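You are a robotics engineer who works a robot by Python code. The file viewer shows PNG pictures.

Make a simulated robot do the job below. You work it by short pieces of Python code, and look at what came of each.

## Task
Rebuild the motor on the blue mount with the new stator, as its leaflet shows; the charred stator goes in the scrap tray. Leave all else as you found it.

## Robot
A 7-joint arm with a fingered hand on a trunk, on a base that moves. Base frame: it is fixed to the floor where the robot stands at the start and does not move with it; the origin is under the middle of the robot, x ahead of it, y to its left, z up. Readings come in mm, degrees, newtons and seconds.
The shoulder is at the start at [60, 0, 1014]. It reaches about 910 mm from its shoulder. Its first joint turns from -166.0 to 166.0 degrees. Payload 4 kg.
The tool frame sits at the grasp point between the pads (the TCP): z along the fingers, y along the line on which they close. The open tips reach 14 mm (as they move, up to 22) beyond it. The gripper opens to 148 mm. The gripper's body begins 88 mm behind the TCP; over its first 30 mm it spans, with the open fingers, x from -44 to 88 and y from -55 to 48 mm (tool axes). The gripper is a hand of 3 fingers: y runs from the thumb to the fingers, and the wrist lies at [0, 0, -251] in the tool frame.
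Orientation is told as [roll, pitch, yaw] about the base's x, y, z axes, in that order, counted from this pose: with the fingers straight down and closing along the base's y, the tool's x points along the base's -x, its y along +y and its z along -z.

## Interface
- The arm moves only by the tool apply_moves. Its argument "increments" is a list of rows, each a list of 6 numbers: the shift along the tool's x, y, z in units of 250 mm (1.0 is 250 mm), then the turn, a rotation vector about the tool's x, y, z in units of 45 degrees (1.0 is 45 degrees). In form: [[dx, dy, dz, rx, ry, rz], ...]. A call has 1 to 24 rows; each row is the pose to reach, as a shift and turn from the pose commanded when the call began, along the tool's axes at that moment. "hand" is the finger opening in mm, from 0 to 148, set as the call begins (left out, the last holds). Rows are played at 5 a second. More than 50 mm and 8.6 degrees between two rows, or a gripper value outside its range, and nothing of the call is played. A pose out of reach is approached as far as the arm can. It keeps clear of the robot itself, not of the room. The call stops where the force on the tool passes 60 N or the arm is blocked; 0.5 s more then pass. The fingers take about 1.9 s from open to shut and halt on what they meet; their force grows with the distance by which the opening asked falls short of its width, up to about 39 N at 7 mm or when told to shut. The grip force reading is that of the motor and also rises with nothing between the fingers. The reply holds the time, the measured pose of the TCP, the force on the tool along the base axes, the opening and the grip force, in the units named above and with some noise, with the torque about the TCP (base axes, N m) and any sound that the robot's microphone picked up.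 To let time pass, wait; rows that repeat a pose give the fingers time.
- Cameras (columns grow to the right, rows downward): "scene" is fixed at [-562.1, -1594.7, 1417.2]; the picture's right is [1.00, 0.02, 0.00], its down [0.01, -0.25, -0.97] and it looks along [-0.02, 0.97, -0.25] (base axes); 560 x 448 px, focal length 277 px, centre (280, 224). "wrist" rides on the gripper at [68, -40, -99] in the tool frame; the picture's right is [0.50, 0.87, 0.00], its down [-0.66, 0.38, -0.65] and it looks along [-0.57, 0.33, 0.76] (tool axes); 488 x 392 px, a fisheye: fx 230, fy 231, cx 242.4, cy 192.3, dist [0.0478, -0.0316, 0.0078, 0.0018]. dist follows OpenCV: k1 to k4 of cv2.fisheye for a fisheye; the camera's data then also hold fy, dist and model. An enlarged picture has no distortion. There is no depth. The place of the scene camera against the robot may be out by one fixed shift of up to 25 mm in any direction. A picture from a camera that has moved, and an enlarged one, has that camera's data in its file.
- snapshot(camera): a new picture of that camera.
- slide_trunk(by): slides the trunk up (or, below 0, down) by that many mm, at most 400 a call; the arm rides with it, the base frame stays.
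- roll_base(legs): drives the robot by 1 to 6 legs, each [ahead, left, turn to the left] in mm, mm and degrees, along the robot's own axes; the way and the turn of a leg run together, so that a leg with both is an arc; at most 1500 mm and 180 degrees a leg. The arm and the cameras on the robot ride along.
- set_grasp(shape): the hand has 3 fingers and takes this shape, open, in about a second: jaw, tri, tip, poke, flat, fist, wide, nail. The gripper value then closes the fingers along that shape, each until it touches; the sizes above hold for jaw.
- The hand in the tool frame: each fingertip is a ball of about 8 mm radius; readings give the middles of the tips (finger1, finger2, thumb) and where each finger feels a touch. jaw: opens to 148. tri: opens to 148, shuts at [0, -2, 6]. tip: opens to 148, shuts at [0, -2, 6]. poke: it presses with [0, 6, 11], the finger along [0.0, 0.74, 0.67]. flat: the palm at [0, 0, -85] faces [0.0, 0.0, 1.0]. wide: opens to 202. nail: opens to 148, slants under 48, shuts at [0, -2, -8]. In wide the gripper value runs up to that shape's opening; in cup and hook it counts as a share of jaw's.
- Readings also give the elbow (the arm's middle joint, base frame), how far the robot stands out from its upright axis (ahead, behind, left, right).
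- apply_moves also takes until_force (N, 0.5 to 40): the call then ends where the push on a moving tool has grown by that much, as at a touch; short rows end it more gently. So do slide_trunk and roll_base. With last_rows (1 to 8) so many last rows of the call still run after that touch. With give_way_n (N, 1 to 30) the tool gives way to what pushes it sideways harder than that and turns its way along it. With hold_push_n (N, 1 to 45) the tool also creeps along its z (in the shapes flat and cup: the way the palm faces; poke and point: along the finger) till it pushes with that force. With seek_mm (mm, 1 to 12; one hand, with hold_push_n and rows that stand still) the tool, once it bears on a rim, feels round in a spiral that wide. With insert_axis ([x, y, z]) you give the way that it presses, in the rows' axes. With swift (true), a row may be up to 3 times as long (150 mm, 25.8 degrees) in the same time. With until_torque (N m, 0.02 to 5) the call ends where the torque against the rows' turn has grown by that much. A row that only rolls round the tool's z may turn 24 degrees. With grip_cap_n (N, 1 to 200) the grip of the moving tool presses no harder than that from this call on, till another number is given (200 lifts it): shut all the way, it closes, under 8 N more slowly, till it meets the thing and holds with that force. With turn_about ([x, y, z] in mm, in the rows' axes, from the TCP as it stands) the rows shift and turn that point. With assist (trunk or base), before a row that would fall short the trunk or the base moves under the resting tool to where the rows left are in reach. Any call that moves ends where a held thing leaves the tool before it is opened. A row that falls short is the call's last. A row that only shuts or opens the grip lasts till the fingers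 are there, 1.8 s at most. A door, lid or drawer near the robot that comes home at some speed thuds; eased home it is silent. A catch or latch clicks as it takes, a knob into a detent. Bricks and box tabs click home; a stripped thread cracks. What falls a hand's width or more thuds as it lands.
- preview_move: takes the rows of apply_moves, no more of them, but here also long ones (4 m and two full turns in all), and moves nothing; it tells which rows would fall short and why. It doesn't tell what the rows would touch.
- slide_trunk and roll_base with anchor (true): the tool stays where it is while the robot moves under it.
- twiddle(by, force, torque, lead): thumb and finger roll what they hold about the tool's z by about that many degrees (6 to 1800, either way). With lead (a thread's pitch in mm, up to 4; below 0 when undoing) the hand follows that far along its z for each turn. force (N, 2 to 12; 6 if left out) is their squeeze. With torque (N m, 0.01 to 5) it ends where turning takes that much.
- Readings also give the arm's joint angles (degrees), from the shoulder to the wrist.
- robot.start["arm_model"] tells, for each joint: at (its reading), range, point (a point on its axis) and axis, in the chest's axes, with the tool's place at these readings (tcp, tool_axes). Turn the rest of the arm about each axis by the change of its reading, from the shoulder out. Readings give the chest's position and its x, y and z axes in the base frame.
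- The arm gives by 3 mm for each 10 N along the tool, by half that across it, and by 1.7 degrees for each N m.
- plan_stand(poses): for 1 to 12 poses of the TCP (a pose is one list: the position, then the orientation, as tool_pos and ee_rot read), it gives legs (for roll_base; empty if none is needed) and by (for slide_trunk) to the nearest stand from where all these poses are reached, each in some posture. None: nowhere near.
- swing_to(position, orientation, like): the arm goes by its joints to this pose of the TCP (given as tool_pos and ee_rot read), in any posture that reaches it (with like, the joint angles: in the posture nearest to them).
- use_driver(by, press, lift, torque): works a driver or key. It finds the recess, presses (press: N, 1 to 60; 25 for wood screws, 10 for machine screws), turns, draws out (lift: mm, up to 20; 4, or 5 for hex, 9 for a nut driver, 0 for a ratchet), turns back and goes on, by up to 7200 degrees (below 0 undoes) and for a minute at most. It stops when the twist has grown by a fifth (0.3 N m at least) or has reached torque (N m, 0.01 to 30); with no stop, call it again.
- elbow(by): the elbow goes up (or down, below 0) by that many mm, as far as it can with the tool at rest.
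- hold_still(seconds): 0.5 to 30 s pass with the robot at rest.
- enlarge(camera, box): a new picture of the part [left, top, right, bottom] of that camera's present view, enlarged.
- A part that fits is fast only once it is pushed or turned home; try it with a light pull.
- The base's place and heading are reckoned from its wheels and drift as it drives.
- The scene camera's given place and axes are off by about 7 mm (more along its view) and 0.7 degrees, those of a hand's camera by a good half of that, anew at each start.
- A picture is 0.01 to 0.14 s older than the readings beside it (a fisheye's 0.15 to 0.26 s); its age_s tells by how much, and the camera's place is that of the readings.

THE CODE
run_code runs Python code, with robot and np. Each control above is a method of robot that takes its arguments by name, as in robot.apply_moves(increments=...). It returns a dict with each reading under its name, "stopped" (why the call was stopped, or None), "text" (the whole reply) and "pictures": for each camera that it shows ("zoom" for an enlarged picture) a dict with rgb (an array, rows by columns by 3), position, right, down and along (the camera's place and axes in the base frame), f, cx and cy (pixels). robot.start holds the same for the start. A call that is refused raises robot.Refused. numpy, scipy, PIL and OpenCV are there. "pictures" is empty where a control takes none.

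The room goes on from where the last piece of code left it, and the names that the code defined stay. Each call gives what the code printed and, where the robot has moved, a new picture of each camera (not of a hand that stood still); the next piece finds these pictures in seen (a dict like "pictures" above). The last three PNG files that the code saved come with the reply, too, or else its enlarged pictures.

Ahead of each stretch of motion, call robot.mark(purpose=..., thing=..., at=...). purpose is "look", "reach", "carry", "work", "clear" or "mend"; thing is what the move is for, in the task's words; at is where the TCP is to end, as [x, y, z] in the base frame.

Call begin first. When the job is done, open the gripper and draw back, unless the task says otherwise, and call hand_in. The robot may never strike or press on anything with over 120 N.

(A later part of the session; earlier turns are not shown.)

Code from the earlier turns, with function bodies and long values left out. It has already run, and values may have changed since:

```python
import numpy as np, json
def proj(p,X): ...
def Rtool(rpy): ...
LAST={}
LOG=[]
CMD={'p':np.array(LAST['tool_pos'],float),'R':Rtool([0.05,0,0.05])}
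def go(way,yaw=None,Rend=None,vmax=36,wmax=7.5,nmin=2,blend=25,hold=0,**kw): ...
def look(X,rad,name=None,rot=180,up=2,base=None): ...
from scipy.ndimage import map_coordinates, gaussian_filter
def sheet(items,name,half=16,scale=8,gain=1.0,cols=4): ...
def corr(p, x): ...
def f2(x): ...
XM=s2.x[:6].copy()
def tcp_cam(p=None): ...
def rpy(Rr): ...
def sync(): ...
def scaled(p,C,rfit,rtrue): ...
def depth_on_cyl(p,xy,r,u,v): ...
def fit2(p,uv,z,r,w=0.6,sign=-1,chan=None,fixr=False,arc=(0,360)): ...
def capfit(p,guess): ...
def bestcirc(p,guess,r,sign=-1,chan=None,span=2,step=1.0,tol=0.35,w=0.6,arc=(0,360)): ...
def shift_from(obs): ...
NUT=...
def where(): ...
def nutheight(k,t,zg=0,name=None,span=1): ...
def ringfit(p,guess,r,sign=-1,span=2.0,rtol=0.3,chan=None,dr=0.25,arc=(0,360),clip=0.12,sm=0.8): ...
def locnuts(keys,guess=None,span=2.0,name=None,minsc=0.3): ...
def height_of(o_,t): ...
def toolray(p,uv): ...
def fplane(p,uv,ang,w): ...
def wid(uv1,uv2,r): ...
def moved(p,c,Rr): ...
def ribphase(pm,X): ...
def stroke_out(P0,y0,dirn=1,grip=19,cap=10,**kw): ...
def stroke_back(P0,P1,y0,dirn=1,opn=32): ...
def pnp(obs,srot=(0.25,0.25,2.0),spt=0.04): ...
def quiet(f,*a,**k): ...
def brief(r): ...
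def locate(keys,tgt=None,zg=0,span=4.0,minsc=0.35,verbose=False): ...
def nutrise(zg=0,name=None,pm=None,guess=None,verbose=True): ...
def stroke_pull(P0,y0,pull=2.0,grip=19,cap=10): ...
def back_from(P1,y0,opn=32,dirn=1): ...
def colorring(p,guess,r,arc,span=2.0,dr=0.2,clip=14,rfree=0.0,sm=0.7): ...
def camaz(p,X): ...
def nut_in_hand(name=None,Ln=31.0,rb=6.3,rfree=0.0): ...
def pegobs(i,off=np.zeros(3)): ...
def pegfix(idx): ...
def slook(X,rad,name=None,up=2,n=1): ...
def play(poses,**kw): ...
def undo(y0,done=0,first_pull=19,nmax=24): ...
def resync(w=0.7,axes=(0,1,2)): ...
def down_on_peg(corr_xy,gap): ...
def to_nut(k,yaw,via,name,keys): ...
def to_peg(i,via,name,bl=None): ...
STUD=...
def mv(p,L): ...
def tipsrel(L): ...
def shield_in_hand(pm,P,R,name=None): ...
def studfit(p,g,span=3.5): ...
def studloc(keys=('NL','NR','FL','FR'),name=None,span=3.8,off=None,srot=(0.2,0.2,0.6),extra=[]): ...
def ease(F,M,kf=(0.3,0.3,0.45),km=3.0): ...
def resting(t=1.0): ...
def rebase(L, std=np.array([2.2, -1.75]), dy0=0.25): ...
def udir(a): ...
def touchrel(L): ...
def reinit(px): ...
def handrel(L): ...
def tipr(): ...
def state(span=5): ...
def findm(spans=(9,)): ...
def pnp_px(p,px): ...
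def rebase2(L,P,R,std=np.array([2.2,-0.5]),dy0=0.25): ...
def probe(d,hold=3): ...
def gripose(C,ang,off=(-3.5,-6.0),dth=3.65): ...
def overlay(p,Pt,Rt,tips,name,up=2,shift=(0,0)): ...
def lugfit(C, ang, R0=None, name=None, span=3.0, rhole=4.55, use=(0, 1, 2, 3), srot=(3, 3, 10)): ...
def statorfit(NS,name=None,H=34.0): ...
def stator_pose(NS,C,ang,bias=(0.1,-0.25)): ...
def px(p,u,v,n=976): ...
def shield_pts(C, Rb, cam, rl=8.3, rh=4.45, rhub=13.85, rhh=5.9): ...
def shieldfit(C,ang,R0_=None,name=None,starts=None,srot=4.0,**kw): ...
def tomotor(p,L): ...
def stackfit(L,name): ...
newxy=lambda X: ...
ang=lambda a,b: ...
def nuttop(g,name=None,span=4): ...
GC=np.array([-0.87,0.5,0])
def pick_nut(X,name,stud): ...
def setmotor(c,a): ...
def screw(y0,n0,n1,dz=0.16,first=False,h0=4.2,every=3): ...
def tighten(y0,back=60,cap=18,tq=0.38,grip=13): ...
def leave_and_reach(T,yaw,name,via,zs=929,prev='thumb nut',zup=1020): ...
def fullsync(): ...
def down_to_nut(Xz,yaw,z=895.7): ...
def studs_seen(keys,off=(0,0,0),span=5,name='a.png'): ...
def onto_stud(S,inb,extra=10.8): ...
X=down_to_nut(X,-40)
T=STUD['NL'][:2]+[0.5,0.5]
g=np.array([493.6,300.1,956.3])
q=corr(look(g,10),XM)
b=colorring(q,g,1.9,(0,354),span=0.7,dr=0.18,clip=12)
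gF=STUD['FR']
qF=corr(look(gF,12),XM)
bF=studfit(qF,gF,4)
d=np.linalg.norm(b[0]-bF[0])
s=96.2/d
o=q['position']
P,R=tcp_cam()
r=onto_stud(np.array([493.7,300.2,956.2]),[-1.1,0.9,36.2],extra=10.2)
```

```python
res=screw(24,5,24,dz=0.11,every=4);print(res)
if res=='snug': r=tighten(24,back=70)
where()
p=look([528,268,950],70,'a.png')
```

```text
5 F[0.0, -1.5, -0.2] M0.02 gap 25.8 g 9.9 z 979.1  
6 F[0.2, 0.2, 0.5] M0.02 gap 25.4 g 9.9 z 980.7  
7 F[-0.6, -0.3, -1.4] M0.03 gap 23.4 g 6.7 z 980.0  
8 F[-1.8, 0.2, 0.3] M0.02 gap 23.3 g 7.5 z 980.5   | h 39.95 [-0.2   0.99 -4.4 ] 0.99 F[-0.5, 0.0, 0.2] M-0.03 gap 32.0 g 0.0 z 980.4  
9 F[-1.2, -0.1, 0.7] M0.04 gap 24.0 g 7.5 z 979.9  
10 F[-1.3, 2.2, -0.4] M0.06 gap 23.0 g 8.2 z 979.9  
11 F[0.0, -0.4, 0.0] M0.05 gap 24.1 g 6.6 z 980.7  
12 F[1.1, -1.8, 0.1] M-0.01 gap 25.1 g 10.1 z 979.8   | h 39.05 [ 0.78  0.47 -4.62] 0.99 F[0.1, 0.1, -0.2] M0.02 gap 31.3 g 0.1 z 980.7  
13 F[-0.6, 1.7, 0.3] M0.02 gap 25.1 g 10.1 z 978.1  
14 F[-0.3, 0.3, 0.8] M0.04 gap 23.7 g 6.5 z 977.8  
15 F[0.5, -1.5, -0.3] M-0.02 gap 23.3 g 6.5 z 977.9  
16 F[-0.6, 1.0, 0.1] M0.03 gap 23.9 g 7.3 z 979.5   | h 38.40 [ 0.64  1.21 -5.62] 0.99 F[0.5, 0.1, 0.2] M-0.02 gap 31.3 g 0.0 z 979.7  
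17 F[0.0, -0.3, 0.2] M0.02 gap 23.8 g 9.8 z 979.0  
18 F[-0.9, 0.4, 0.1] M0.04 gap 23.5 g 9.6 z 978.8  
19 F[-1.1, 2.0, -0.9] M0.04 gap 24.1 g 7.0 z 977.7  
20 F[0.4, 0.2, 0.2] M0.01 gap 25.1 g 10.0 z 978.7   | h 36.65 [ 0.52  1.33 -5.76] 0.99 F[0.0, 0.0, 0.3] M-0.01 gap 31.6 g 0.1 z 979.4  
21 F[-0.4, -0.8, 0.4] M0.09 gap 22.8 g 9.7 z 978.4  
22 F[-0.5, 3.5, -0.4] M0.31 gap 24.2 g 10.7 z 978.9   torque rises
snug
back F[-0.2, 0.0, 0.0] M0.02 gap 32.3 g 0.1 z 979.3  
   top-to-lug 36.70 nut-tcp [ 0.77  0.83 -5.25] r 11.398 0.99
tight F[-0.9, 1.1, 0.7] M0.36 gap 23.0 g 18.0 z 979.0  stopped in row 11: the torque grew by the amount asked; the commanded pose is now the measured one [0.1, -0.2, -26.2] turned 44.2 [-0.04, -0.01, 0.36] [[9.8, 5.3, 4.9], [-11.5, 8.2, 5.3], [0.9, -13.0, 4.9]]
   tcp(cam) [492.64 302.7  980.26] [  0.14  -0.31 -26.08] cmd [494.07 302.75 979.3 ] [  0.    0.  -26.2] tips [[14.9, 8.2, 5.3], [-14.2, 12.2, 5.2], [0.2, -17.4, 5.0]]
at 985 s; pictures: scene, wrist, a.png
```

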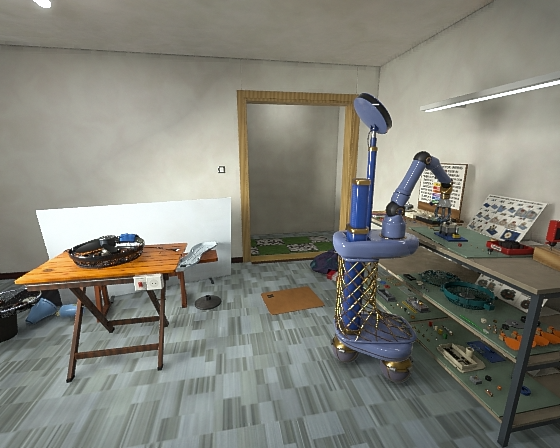

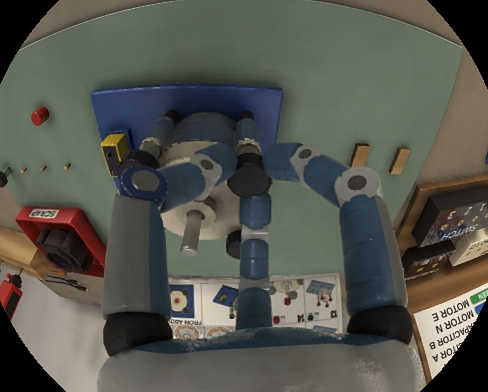

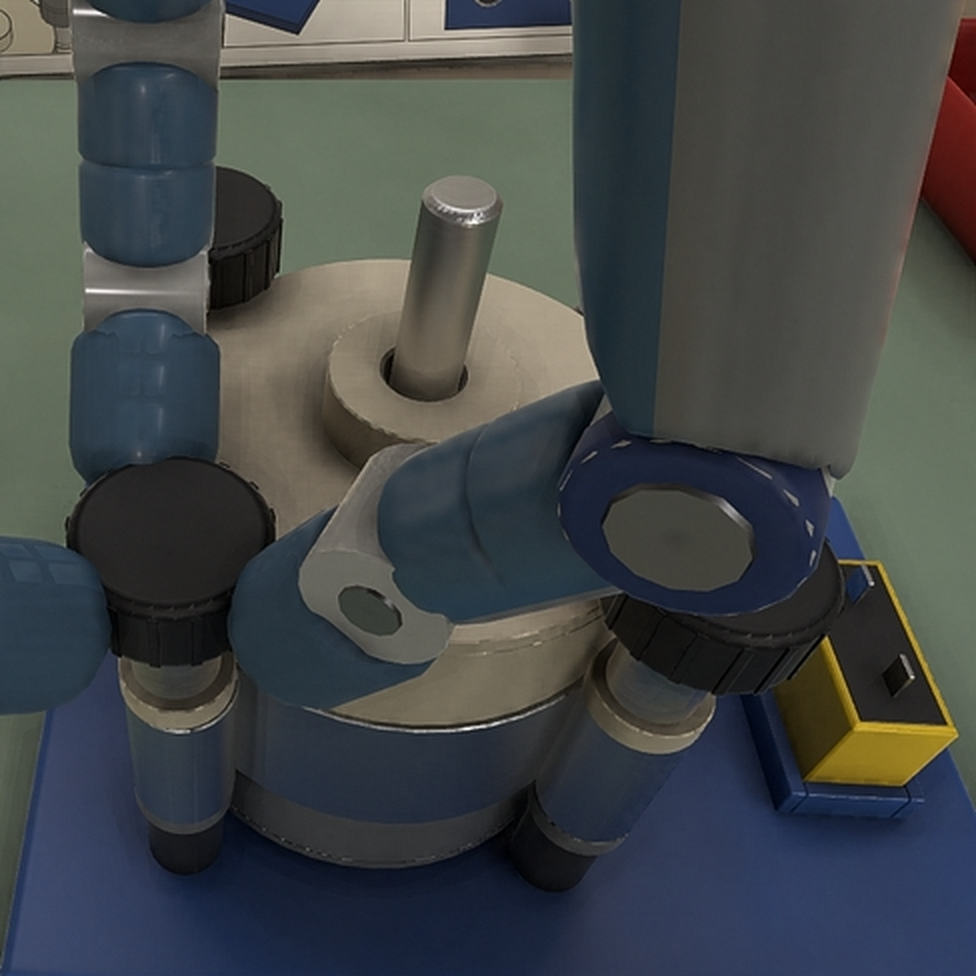

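```python
fullsync()
if leave_and_reach([571.5,-75.5],25,'fourth thumb nut',[[505,150,1020]],prev='third thumb nut'):
    X,Xz=nuttop([572,-75.3,896],'a.png')
```

```text
clock: 986.6 | tool_pos: [492.4, 301.2, 1019.2] | ee_rot: [0.1, -0.2, -26.9] | contact_force: [0.2, 0.1, 0.4] | moment: [-0.03, 0.0, -0.02] | finger_gap: 38.6 | gripper_force: 0.1
clock: 989.8 | tool_pos: [567.2, -76.7, 926.8] | ee_rot: [0.4, 0.2, 24.5] | contact_force: [0.5, -1.4, -0.6] | moment: [0.03, -0.03, -0.02] | finger_gap: 38.6 | gripper_force: 0.1
   tcp(cam) [565.65 -77.23 928.27] [ 0.42  0.27 24.64] cmd [571.5 -75.5 929. ] [ 0.  0. 25.] tips [[22.6, 13.4, 5.2], [-23.2, 13.0, 6.1], [-0.2, -25.9, 5.3]]
   nut top [567.91 -74.59 894.91] on given z [567.55 -75.18 896.  ] (np.float64(11.256), np.float64(1.0)) in tool [-3.32  1.21 33.36]
at 990 s; pictures: scene, wrist, a.png
```

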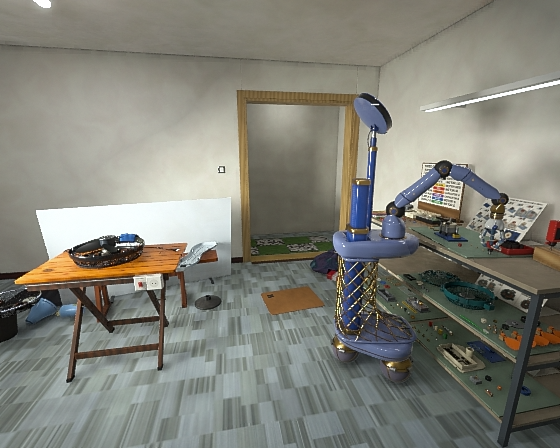

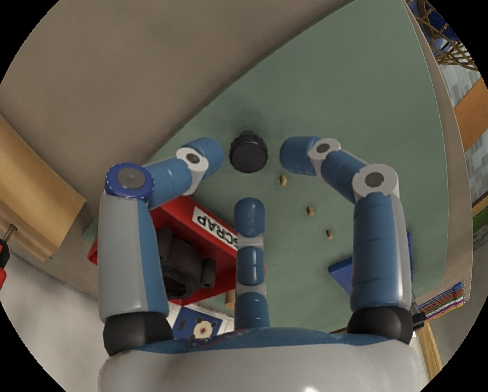

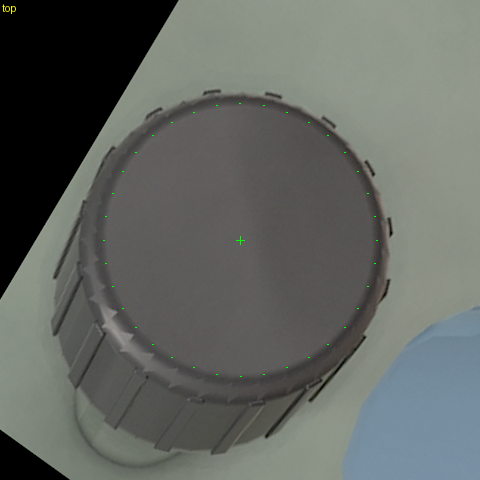

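```python
fullsync()
X=down_to_nut((X+Xz)/2,27,z=895.4)
T=STUD['FR'][:2]+[0,0]
if X is not None and pick_nut(X,'fourth thumb nut',T):
    r=go([[*CMD['p'][:2],975],[565,130,1020],[*T,1020],[*T,1009]],yaw=84,vmax=38,blend=[45,40,8],hold=1)
    where()
    top,bot,pm=nut_in_hand('b.png')
    p=look([*T,960],45,'c.png')
    S=studs_seen(['FR'],span=4)
```

```text
clock: 991.5 | tool_pos: [569.6, -76.1, 899.8] | ee_rot: [-0.2, 0.1, 27.2] | contact_force: [-0.7, -0.7, 0.0] | moment: [-0.04, 0.04, 0.03] | finger_gap: 38.6 | gripper_force: 0.0
   tcp(cam) [568.5  -76.68 900.13] [-0.14  0.07 27.27] cmd [567.62 -74.94 899.76] [ 0.  0. 27.] tips [[22.6, 13.4, 5.2], [-23.2, 13.0, 6.1], [-0.2, -25.9, 5.3]]
   nut top [570.31 -76.21 895.71] on given z [570.43 -76.   895.4 ] (np.float64(11.384), np.float64(0.99)) in tool [-1.83 -0.41  4.42]
clock: 992.6 | tool_pos: [571.8, -77.2, 901.6] | ee_rot: [-0.2, 0.1, 27.2] | contact_force: [0.2, -0.9, -0.1] | mean force: [0.26, 0.18, 0.07] | moment: [-0.04, -0.02, 0.01] | finger_gap: 25.2 | gripper_force: 8.6 | touch: [[11.0, 6.2, 4.8], [-10.8, 5.3, 5.6], [-1.1, -13.3, 4.3]]
clock: 993.7 | tool_pos: [571.9, -75.3, 917.4] | ee_rot: [-0.3, 0.0, 27.2] | contact_force: [0.1, -0.1, 0.2] | moment: [-0.02, 0.0, 0.03] | finger_gap: 25.2 | gripper_force: 7.1 | touch: [[10.5, 6.0, 5.1], [-12.1, 6.1, 5.5], [-0.5, -13.8, 5.5]]
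clock: 996.7 | tool_pos: [562.8, 234.8, 1006.9] | ee_rot: [0.3, 0.4, 84.2] | contact_force: [0.1, -1.0, 0.8] | moment: [-0.02, 0.0, -0.01] | finger_gap: 24.6 | gripper_force: 8.3 | touch: [[10.7, 6.8, 4.9], [-11.4, 5.9, 5.3], [-0.1, -13.1, 4.9]]
   tcp(cam) [ 563.55  232.93 1007.6 ] [ 0.23  0.39 84.19] cmd [ 562.41  234.04 1009.  ] [ 0.  0. 84.] tips [[14.9, 8.9, 4.4], [-16.5, 8.4, 5.0], [0.2, -18.3, 4.4]]
   nut top in tool [-0.48 -0.69  3.16] 0.94 bottom in tool [-0.38  0.59 34.17] 6.3 0.95
   FR [562.27 232.99 956.3 ] 0.67
at 997 s; pictures: scene, wrist, b.png, c.png, a.png
```

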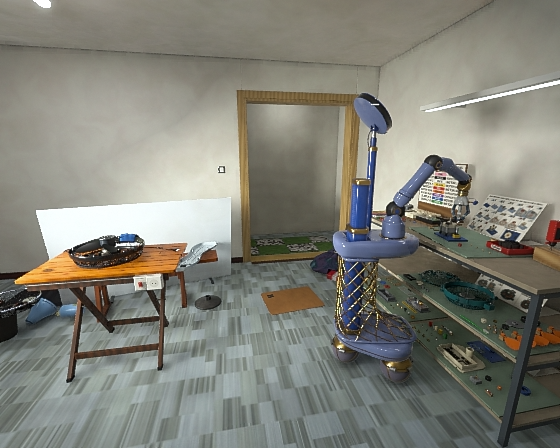

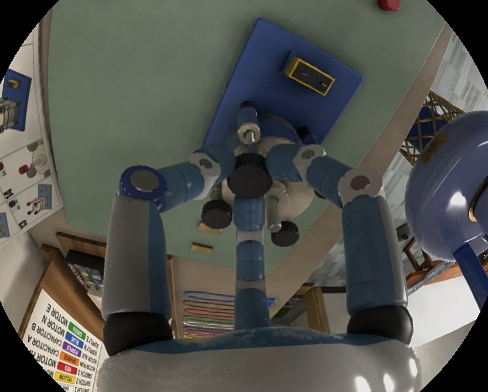

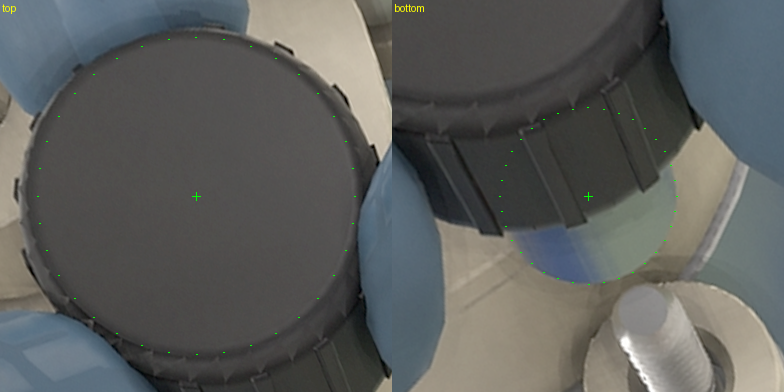

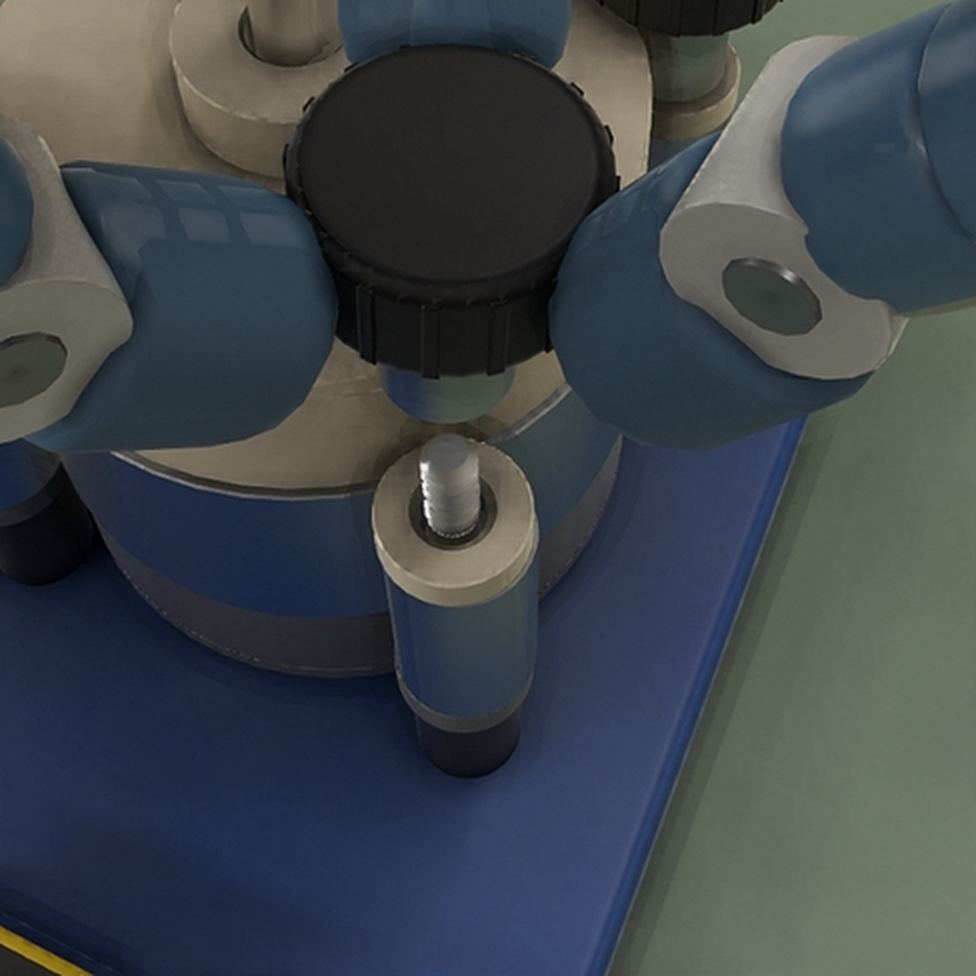

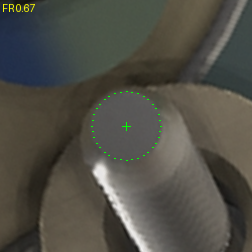

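```python
it=[];pts={}
for k in ('NL','FL'):
    g=NUT[k].copy();q=corr(look(g,22),XM);b=colorring(q,g,11.4,(0,354),span=4,dr=0.35,clip=10);pts[k]=b[0];print(k,b);it.append((k,q,b[0],11.4))
sheet(it,'a.png',half=16,scale=10,gain=1.8)
print(np.linalg.norm((pts['NL']-S['FR'])[:2]),np.linalg.norm((pts['FL']-S['FR'])[:2]),np.linalg.norm((pts['NL']-pts['FL'])[:2]))
P,R=tcp_cam();print(P+R@[-1.4,1.2,36.2])
```

```text
NL (array([493.19, 301.37, 974.3 ]), np.float64(11.4), np.float64(0.84))
FL (array([561.61, 301.72, 974.3 ]), np.float64(11.4), np.float64(0.91))
97.19493316378731 68.72484724135595 68.42259479742876
[562.33 234.22 971.4 ]
at 997 s; pictures: a.png
```

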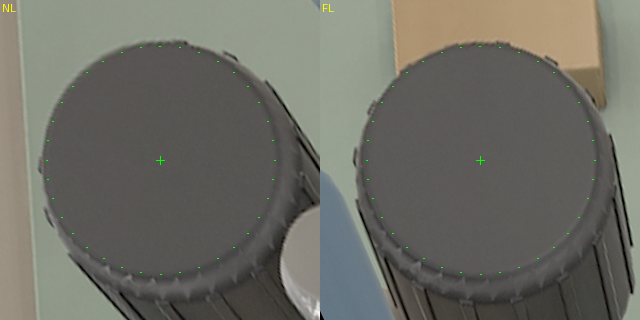

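```python
r=onto_stud(np.array([562.4,232.7,956.9]),[-1.2,1.05,35.8],extra=10.2)
h0=nutrise(4,'a.png')
if tcp_cam()[0][2]<986.5 and np.linalg.norm(r['contact_force'])<5:
    robot.mark(purpose='work',thing='fourth thumb nut',at=[562,233,980])
    print(screw(84,1,4,dz=0.12,first=True,every=1))
    h=nutrise(3.4,'b.png')
```

```text
shift [-0.06 -1.3   0.  ] gap 14.898515308438277
clock: 998.8 | tool_pos: [562.6, 234.2, 982.7] | ee_rot: [0.4, 0.4, 84.2] | contact_force: [0.2, 0.5, -0.9] | moment: [0.01, 0.04, 0.0] | finger_gap: 25.5 | gripper_force: 8.3 | touch: [[10.8, 5.9, 4.8], [-12.2, 6.3, 6.5], [-0.6, -13.4, 4.5]]
   tcp(cam) [562.17 232.99 983.51] [ 0.31  0.26 84.16] cmd [562.35 232.73 983.9 ] [ 0.  0. 84.] tips [[15.7, 9.0, 4.2], [-17.1, 10.0, 5.0], [0.2, -18.3, 4.4]]
   went down 24.08898898363418
   top-to-lug 40.75 nut-tcp [ 0.03  0.93 -3.88] r 11.491 0.94
1 F[0.0, 2.6, -1.0] M0.02 gap 25.5 g 9.8 z 982.2   | h 39.95 [-0.85  1.76 -4.54] 0.92 F[0.1, -0.1, 0.2] M-0.01 gap 32.2 g 0.1 z 983.0  
2 F[-0.3, 1.8, -0.7] M0.0 gap 25.0 g 8.4 z 980.5   | h 40.55 [-1.2   1.64 -4.72] 0.92 F[1.1, 0.4, -0.4] M-0.01 gap 32.1 g 0.0 z 981.9  
3 F[-2.8, 2.3, -0.1] M0.0 gap 24.4 g 9.8 z 982.0   | h 40.30 [-0.88  1.33 -4.98] 0.92 F[-0.7, -1.0, 0.1] M-0.03 gap 31.1 g 0.1 z 982.5  
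4 F[-2.1, -1.2, -0.5] M0.03 gap 23.3 g 6.6 z 981.9   | h 40.15 [-0.87  1.37 -4.86] 0.94 F[0.7, 0.4, -0.5] M0.01 gap 32.4 g 0.0 z 982.7  
more
   top-to-lug 40.15 nut-tcp [-0.86  1.36 -4.86] r 11.445 0.93
at 1014 s; pictures: scene, wrist, a.png, b.png
```

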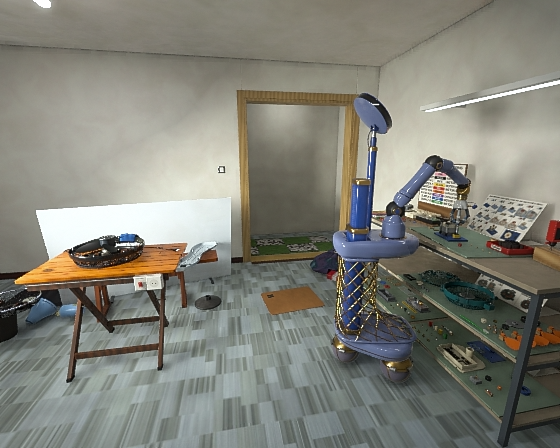

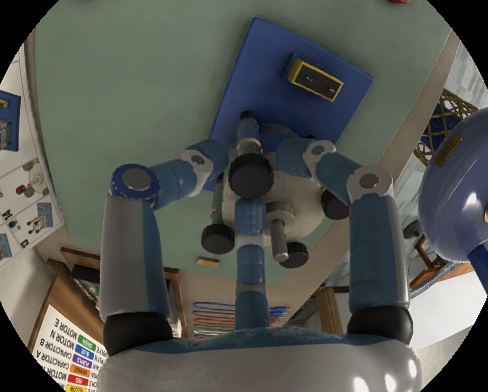

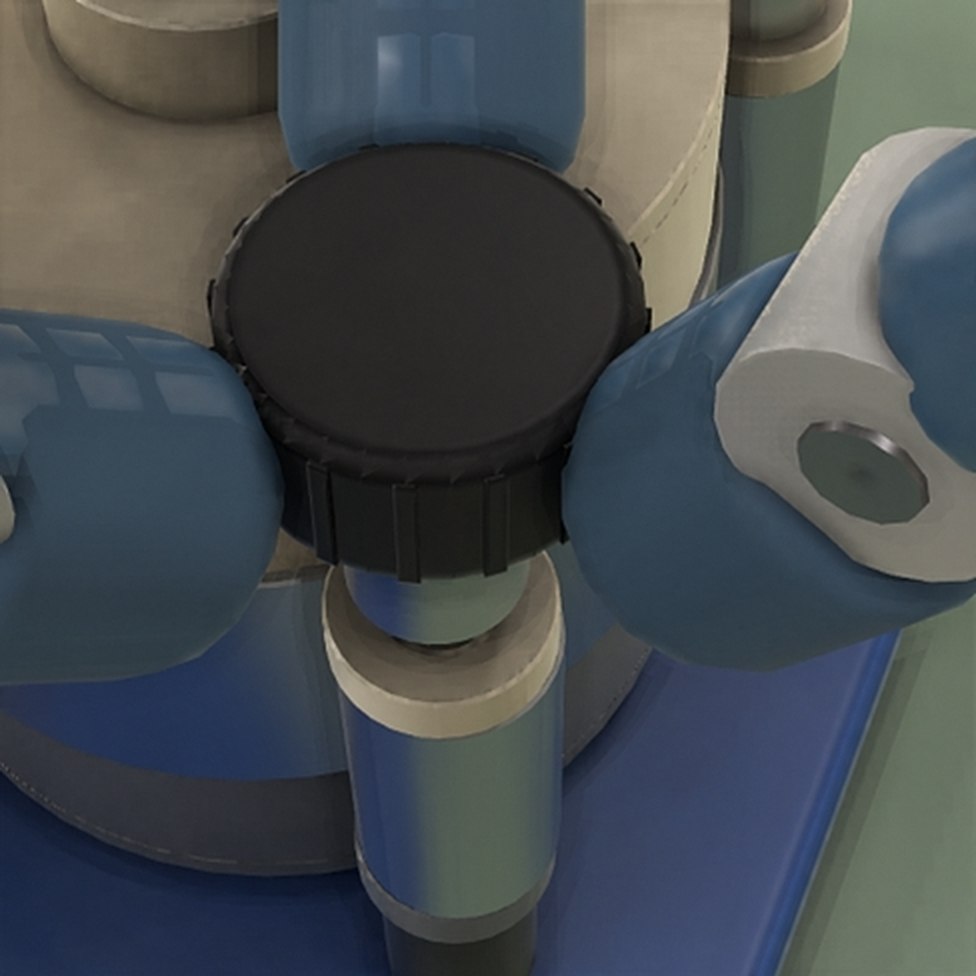

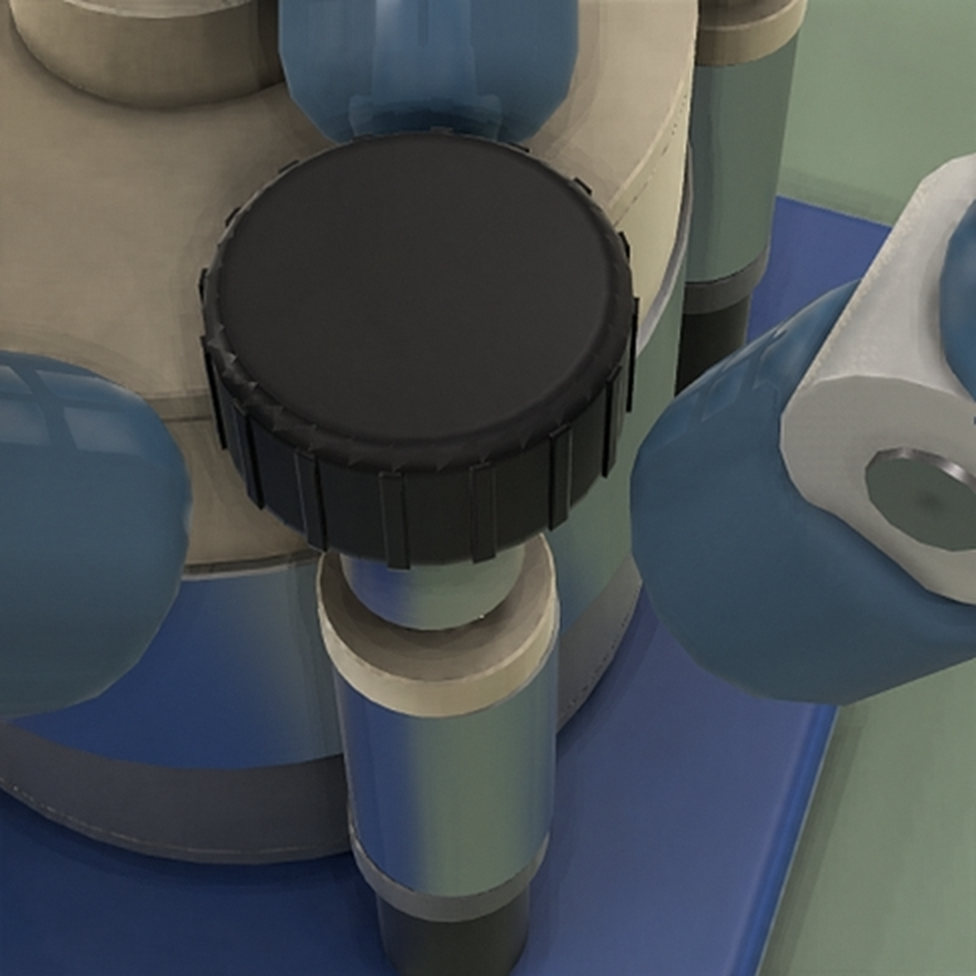

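```python
res=screw(84,5,24,dz=0.185,every=4);print(res)
if res=='snug': r=tighten(84,back=70)
where()
p=look([528,268,950],70,'a.png')
```

```text
5 F[-0.6, 1.5, 0.0] M0.05 gap 23.7 g 7.4 z 982.2  
6 F[-0.7, 1.6, -0.1] M0.03 gap 25.3 g 7.6 z 981.6  
7 F[-1.0, 0.3, -0.4] M0.03 gap 24.7 g 7.1 z 980.6  
8 F[-1.8, 1.2, -1.3] M0.03 gap 25.1 g 7.2 z 980.6   | h 39.15 [-0.15  1.59 -5.43] 0.93 F[-0.5, -0.7, -0.5] M0.04 gap 33.2 g 0.1 z 981.6  
9 F[-0.7, 1.5, -0.3] M0.03 gap 24.2 g 7.1 z 979.7  
10 F[-0.3, -0.2, -0.3] M0.01 gap 23.4 g 7.3 z 980.3  
11 F[-1.1, 0.6, 0.2] M0.05 gap 25.7 g 7.3 z 980.1  
12 F[2.2, 2.0, 0.4] M0.04 gap 25.0 g 10.4 z 979.1   | h 38.50 [-0.22  1.12 -5.01] 0.93 F[0.4, 0.1, -0.3] M-0.03 gap 30.2 g 0.2 z 980.0  
13 F[-0.4, 0.8, -0.1] M-0.01 gap 22.6 g 7.1 z 979.6  
14 F[-1.3, 2.3, -0.3] M0.05 gap 25.2 g 7.0 z 979.3  
15 F[0.5, -0.2, -0.8] M0.0 gap 24.7 g 7.4 z 979.3  
16 F[-0.1, 0.3, 0.3] M0.05 gap 25.9 g 10.0 z 979.5   | h 37.40 [ 0.33  0.7  -4.88] 0.94 F[0.3, -0.1, -0.1] M-0.03 gap 33.0 g 0.0 z 979.6  
17 F[0.9, 2.2, -0.6] M0.01 gap 25.4 g 10.1 z 979.7  
18 F[0.2, 0.1, 0.3] M0.05 gap 20.8 g 9.6 z 979.1  
19 F[-1.8, 0.1, 0.1] M0.04 gap 21.8 g 8.6 z 978.5  
20 F[1.8, 1.9, -1.1] M0.05 gap 21.4 g 10.4 z 979.0   | h 37.80 [ 0.53 -0.32 -5.04] 0.93 F[0.0, 0.7, 1.1] M-0.01 gap 32.3 g 0.0 z 979.9  
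21 F[-0.5, 0.4, 0.1] M0.22 gap 22.4 g 10.0 z 978.2   torque rises
snug
back F[-0.4, -0.4, 0.4] M0.05 gap 32.1 g 0.1 z 979.5  
   top-to-lug 37.80 nut-tcp [-0.32  0.19 -5.47] r 11.328 0.96
tight F[2.8, -0.5, 0.5] M0.25 gap 18.6 g 17.6 z 978.2   [-0.4, 0.3, 12.5] turned 65.5 [-0.04, 0.02, 0.25] [[12.7, 5.2, 5.1], [-9.5, 7.3, 5.1], [-0.1, -12.5, 5.1]]
   tcp(cam) [561.18 232.48 978.42] [-0.36  0.2  12.55] cmd [561.58 234.54 980.46] [ 0.  0. 12.] tips [[14.8, 6.5, 5.1], [-11.0, 8.9, 4.5], [-0.3, -15.4, 5.3]]
at 1090 s; pictures: scene, wrist, a.png
```

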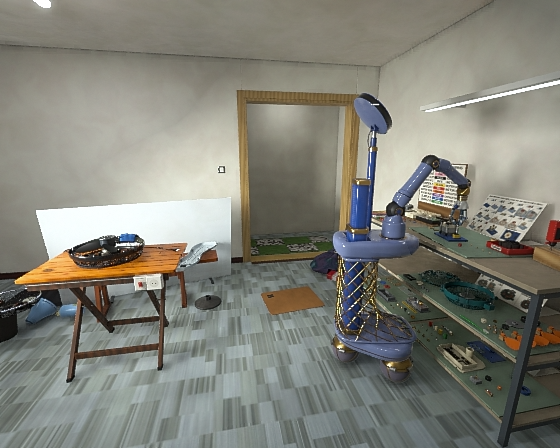

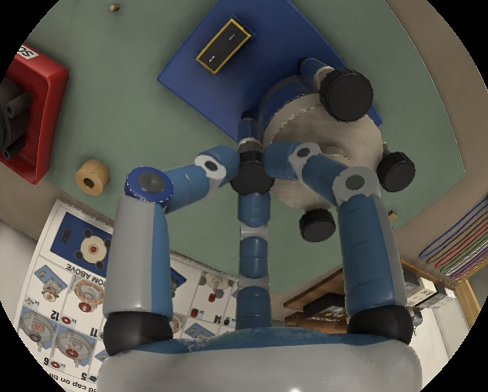

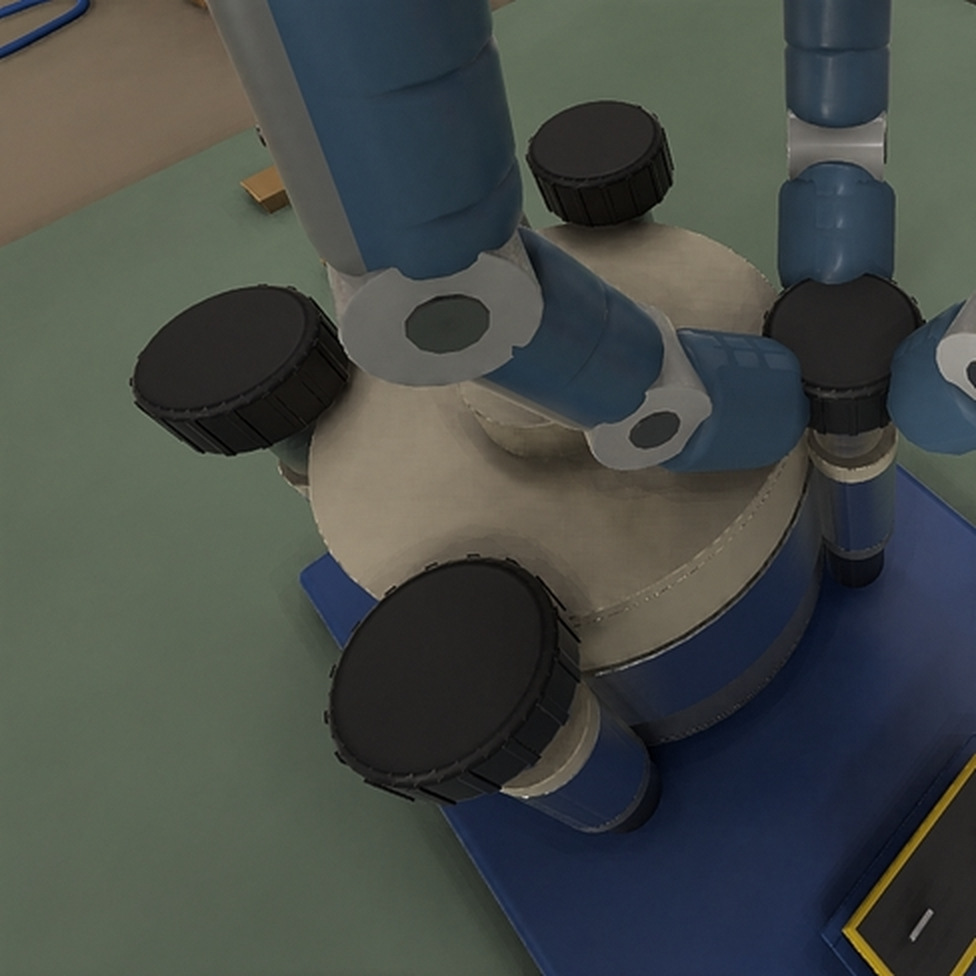

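```python
def ribs(name=None):
    P,R=tcp_cam();g=np.r_[P[:2],P[2]-5];pm=corr(look(g-[0,0,6],22),XM)
    b=ringfit(pm,g,11.4,span=3,rtol=0.4);X=scaled(pm,b[0],b[1],11.4);az=camaz(pm,X)
    a=np.arange(az-40,az+40,0.25);im=pm['rgb'].astype(float).mean(2);zs=np.arange(3,10,0.1)
    Q=X+np.stack([12.6*np.cos(np.radians(a))[None]+0*zs[:,None],12.6*np.sin(np.radians(a))[None]+0*zs[:,None],-zs[:,None]+0*a[None]],-1)
    uv=proj(pm,Q)-0.5;I=map_coordinates(im,[uv[...,1],uv[...,0]],order=1);pr=gaussian_filter(I.mean(0),1.5);e=np.abs(np.gradient(pr))
    out={}
    for n in (16,18):
        z=(e*np.hanning(len(a))*np.exp(1j*n*np.radians(a))).sum();out[n]=(round(float(np.degrees(np.angle(z))/n%(360/n)),1),round(float(abs(z)/(e*np.hanning(len(a))).sum()),2))
    print('   ribs',out);return out
def tighten(y0,back=60,cap=18,tq=0.38,grip=13,dz=0):
    Pc=CMD['p'].copy();F=np.array(LAST['contact_force']);P1=Pc+np.r_[np.clip(0.08*F[:2],-0.3,0.3),dz];ye=rpy(CMD['R'])[2];ys=y0-76+back
    n=max(2,int(np.ceil((ys-ye)/22)))
    r=quiet(play,[(Pc,Rtool([0,0,ye]))]+[(P1,Rtool([0,0,y])) for y in np.linspace(ye,ys,n+1)[1:]],hand=32);print('back',brief(r))
    if r['stopped']: return r
    h,dd,sc=nutrise(0,verbose=True);ribs()
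    r=quiet(play,[(P1,Rtool([0,0,ys-y])) for y in [0,0]+list(np.arange(6,back+1,6))],hand=grip,grip_cap_n=cap,until_torque=tq)
    print('tight',brief(r),r['ee_rot'],'turned',round(ys-r['ee_rot'][2],1),r['moment'],r.get('touch'));ribs()
    return r
r=tighten(84,back=66,cap=20)
where()
h=nutrise(0,'a.png')
```

```text
back F[0.2, 0.2, 0.1] M0.01 gap 32.3 g 0.0 z 977.9  
   top-to-lug 37.90 nut-tcp [ 0.06  0.48 -5.64] r 11.33 0.96
   ribs {16: (4.6, 0.59), 18: (15.9, 0.55)}
tight F[-4.9, 1.7, -0.1] M0.29 gap 14.9 g 12.7 z 978.5   [-0.3, 0.4, 9.0] turned 65.0 [-0.04, 0.02, 0.29] [[9.2, 6.7, 4.9], [-7.0, 9.6, 5.9], [-0.1, -14.6, 6.2]]
   ribs {16: (14.9, 0.67), 18: (18.8, 0.57)}
   tcp(cam) [559.04 233.4  979.02] [-0.35  0.29  9.05] cmd [561.81 234.5  980.46] [0. 0. 8.] tips [[12.4, 7.6, 5.2], [-7.2, 12.1, 5.0], [0.2, -16.4, 5.4]]
   top-to-lug 36.90 nut-tcp [ 2.48 -0.44 -4.8 ] r 11.334 0.48
at 1098 s; pictures: scene, wrist, a.png
```

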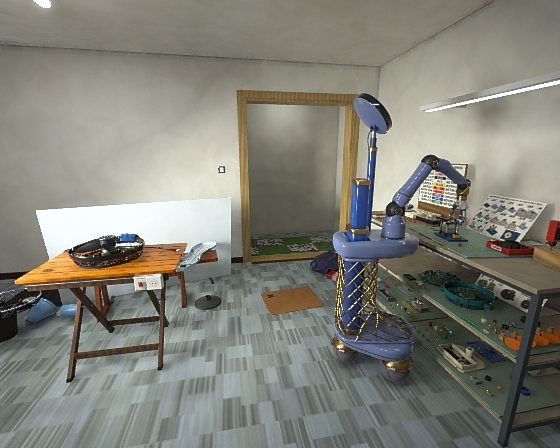

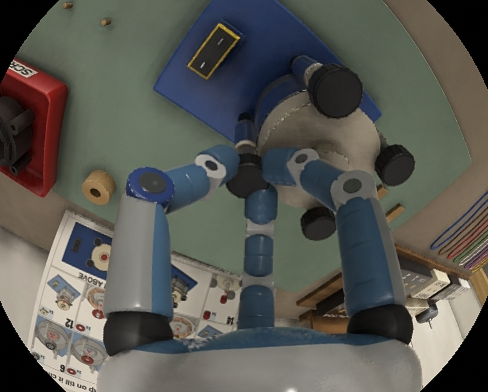

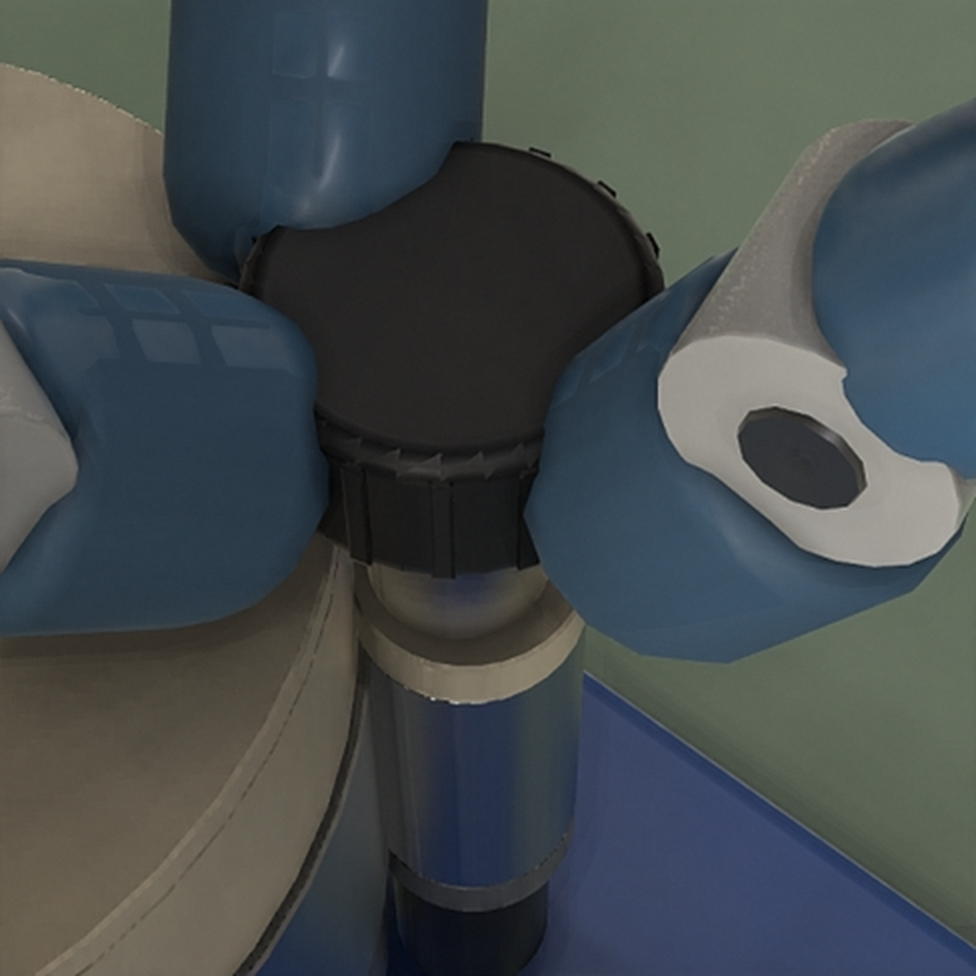

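```python
print(list(LAST.keys())); print(len(LOG),type(LOG[-1]))
print(LOG[-1] if not isinstance(LOG[-1],dict) else {k:v for k,v in LOG[-1].items() if k not in('pictures',)})
ks={}
for l in LOG:
    if isinstance(l,dict):
        for k in l: ks[k]=ks.get(k,0)+1
print(ks)
```

```text
['stopped', 'text', 'clock', 'tool_pos', 'ee_rot', 'contact_force', 'moment', 'finger_gap', 'gripper_force', 'shape', 'fingertips', 'touch', 'joint angles', 'elbow', "joints allow a turn about the tool's z of", 'trunk travel left (down, up)', 'robot x, y, heading', 'stands out', 'chest position', 'chest axes', 'pictures']
487 <class 'dict'>
{'t': 1097.7, 'tp': array([559. , 235.7, 978.5]), 'rot': array([-0.3,  0.4,  9. ]), 'cp': array([ 499.3,  184.4, 1077.7]), 'cR': array([[-0.63,  0.59,  0.5 ],
       [ 0.78,  0.48,  0.41],
       [-0.  ,  0.65, -0.76]]), 'cmd': array([561.81, 234.5 , 980.46]), 'cmdR': array([[-0.99, -0.14,  0.  ],
       [-0.14,  0.99,  0.  ],
       [ 0.  ,  0.  , -1.  ]]), 'F': array([-4.9,  1.7, -0.1]), 'q': [-3.1, 27.2, 14.5, 94.9, -8.0, 59.3, -78.6]}
{'t': 487, 'tp': 487, 'rot': 487, 'cp': 487, 'cR': 487, 'cmd': 487, 'cmdR': 487, 'F': 487, 'q': 487}
at 1098 s; pictures: none, as the robot has not moved
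```

```python
robot.mark(purpose='clear',thing='fourth thumb nut',at=[561,234,980])
r=play([(CMD['p'],CMD['R'])]*2,hand=37)
where();h=nutrise(0,'a.png');ribs()
P,R=tcp_cam();pm=corr(look(P-[0,0,11],20,'b.png'),XM)
```

```text
clock: 1099.7 | tool_pos: [559.1, 235.7, 978.5] | ee_rot: [-0.3, 0.4, 9.0] | contact_force: [0.5, -0.5, 1.0] | mean force: [-0.85, 0.23, 0.82] | moment: [0.02, 0.04, -0.01] | finger_gap: 36.3 | gripper_force: 0.0
   tcp(cam) [558.99 233.41 979.09] [-0.33  0.32  9.03] cmd [561.81 234.5  980.46] [0. 0. 8.] tips [[21.8, 13.0, 5.9], [-22.8, 13.8, 6.9], [-0.2, -27.5, 5.4]]
   top-to-lug 37.00 nut-tcp [ 2.55 -0.32 -4.99] r 11.321 0.99
   ribs {16: (15.3, 0.62), 18: (18.3, 0.56)}
at 1104 s; pictures: scene, wrist, a.png, b.png
```

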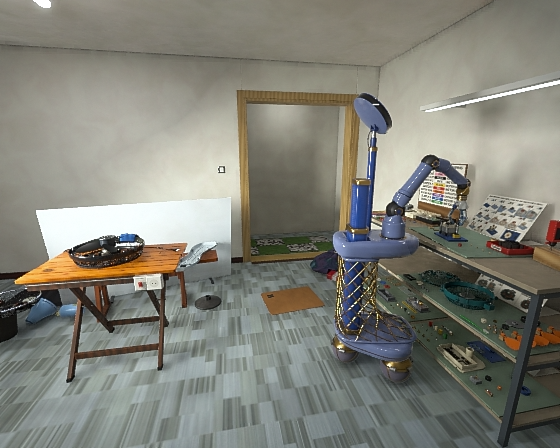

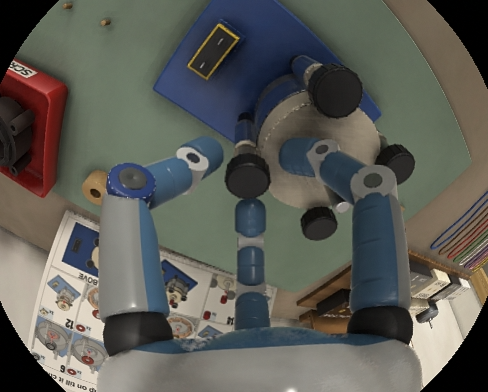

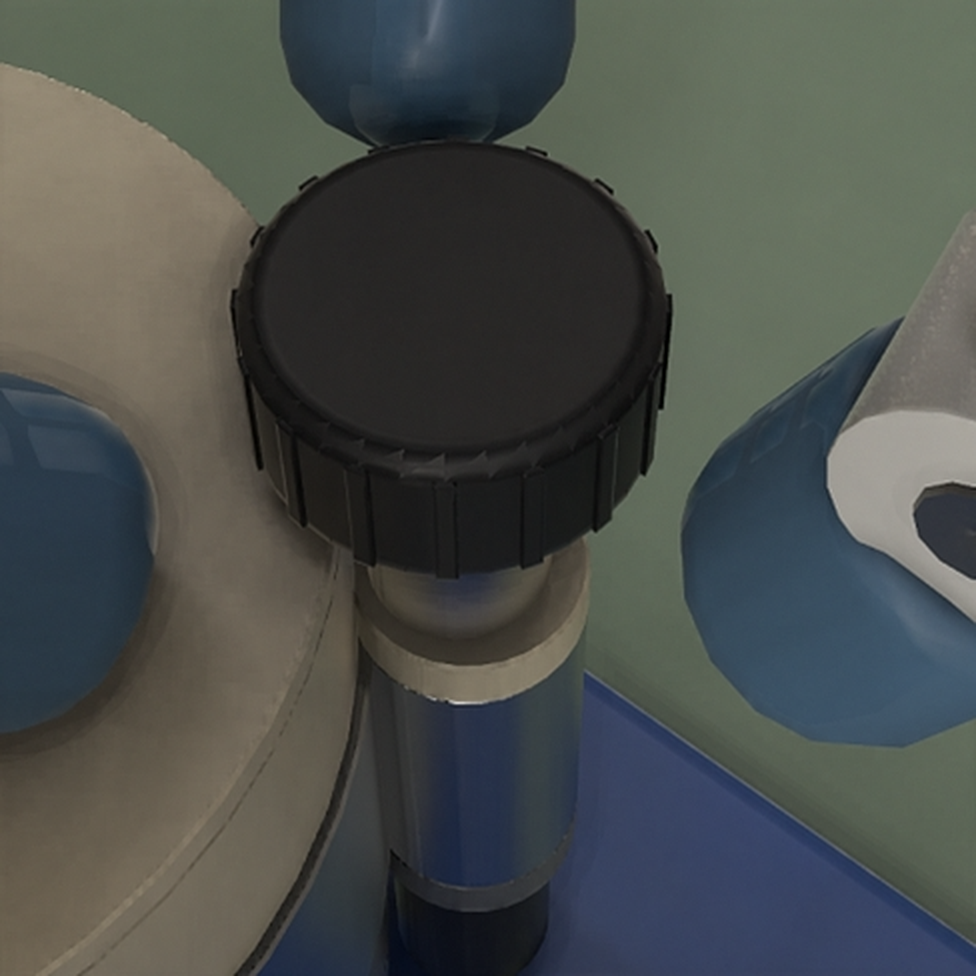

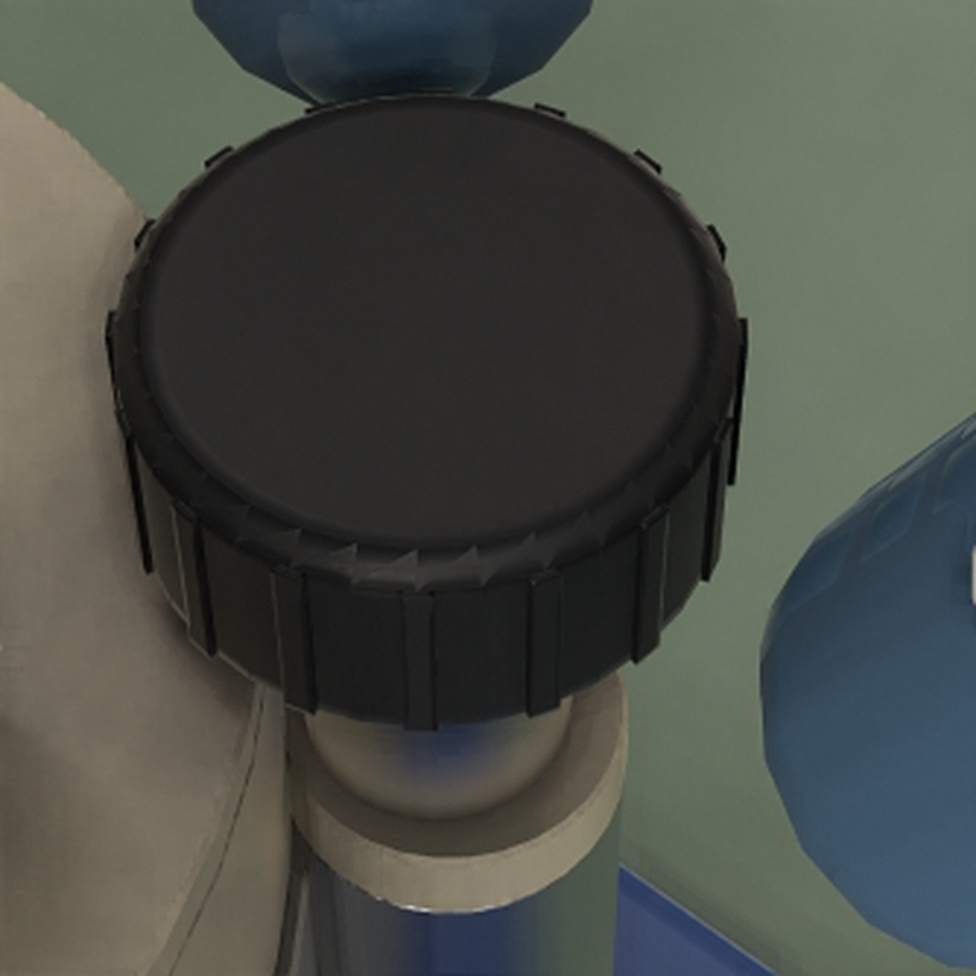

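```python
robot.mark(purpose='work',thing='fourth thumb nut',at=[562,234,980])
P1=CMD['p']+[0.8,-0.6,0.2]
r=play([(P1,Rtool([0,0,y])) for y in (20,42,62,62)],hand=33)
h,dd,sc=nutrise(0);ribs()
P,R=tcp_cam();e=dd-R@GC;print(e)
P2=P1+np.r_[np.clip(e[:2],-1.5,1.5)*0.8,0]
r=play([(P2,Rtool([0,0,62-y])) for y in (0,0,7,14,21,28,35,42,48)],hand=11,grip_cap_n=22,until_torque=0.37)
ribs();h=nutrise(0,'a.png')
```

```text
clock: 1105.3 | tool_pos: [563.3, 232.6, 978.4] | ee_rot: [0.0, 0.4, 62.4] | contact_force: [0.1, 0.9, 0.8] | moment: [0.05, 0.02, -0.01] | finger_gap: 33.7 | gripper_force: 0.1
   top-to-lug 37.80 nut-tcp [-0.8   1.52 -5.78] r 11.359 0.97
   ribs {16: (16.6, 0.57), 18: (5.3, 0.55)}
[-0.76  0.51 -5.77]
clock: 1111.9 | tool_pos: [562.5, 234.1, 978.5] | ee_rot: [-0.1, 0.1, 19.6] | contact_force: [-0.2, -1.3, 0.3] | moment: [0.04, 0.0, 0.4] | finger_gap: 17.6 | gripper_force: 22.1 | touch: [[12.4, 2.1, 4.8], [-8.8, 9.9, 4.8], [0.5, -12.8, 5.4]] | stopped in row 9: the torque grew by the amount asked; the commanded pose is now the measured one
   ribs {16: (14.7, 0.15), 18: (19.2, 0.27)}
   top-to-lug 36.90 nut-tcp [-0.19  1.   -4.75] r 11.341 0.39
at 1112 s; pictures: scene, wrist, a.png
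```

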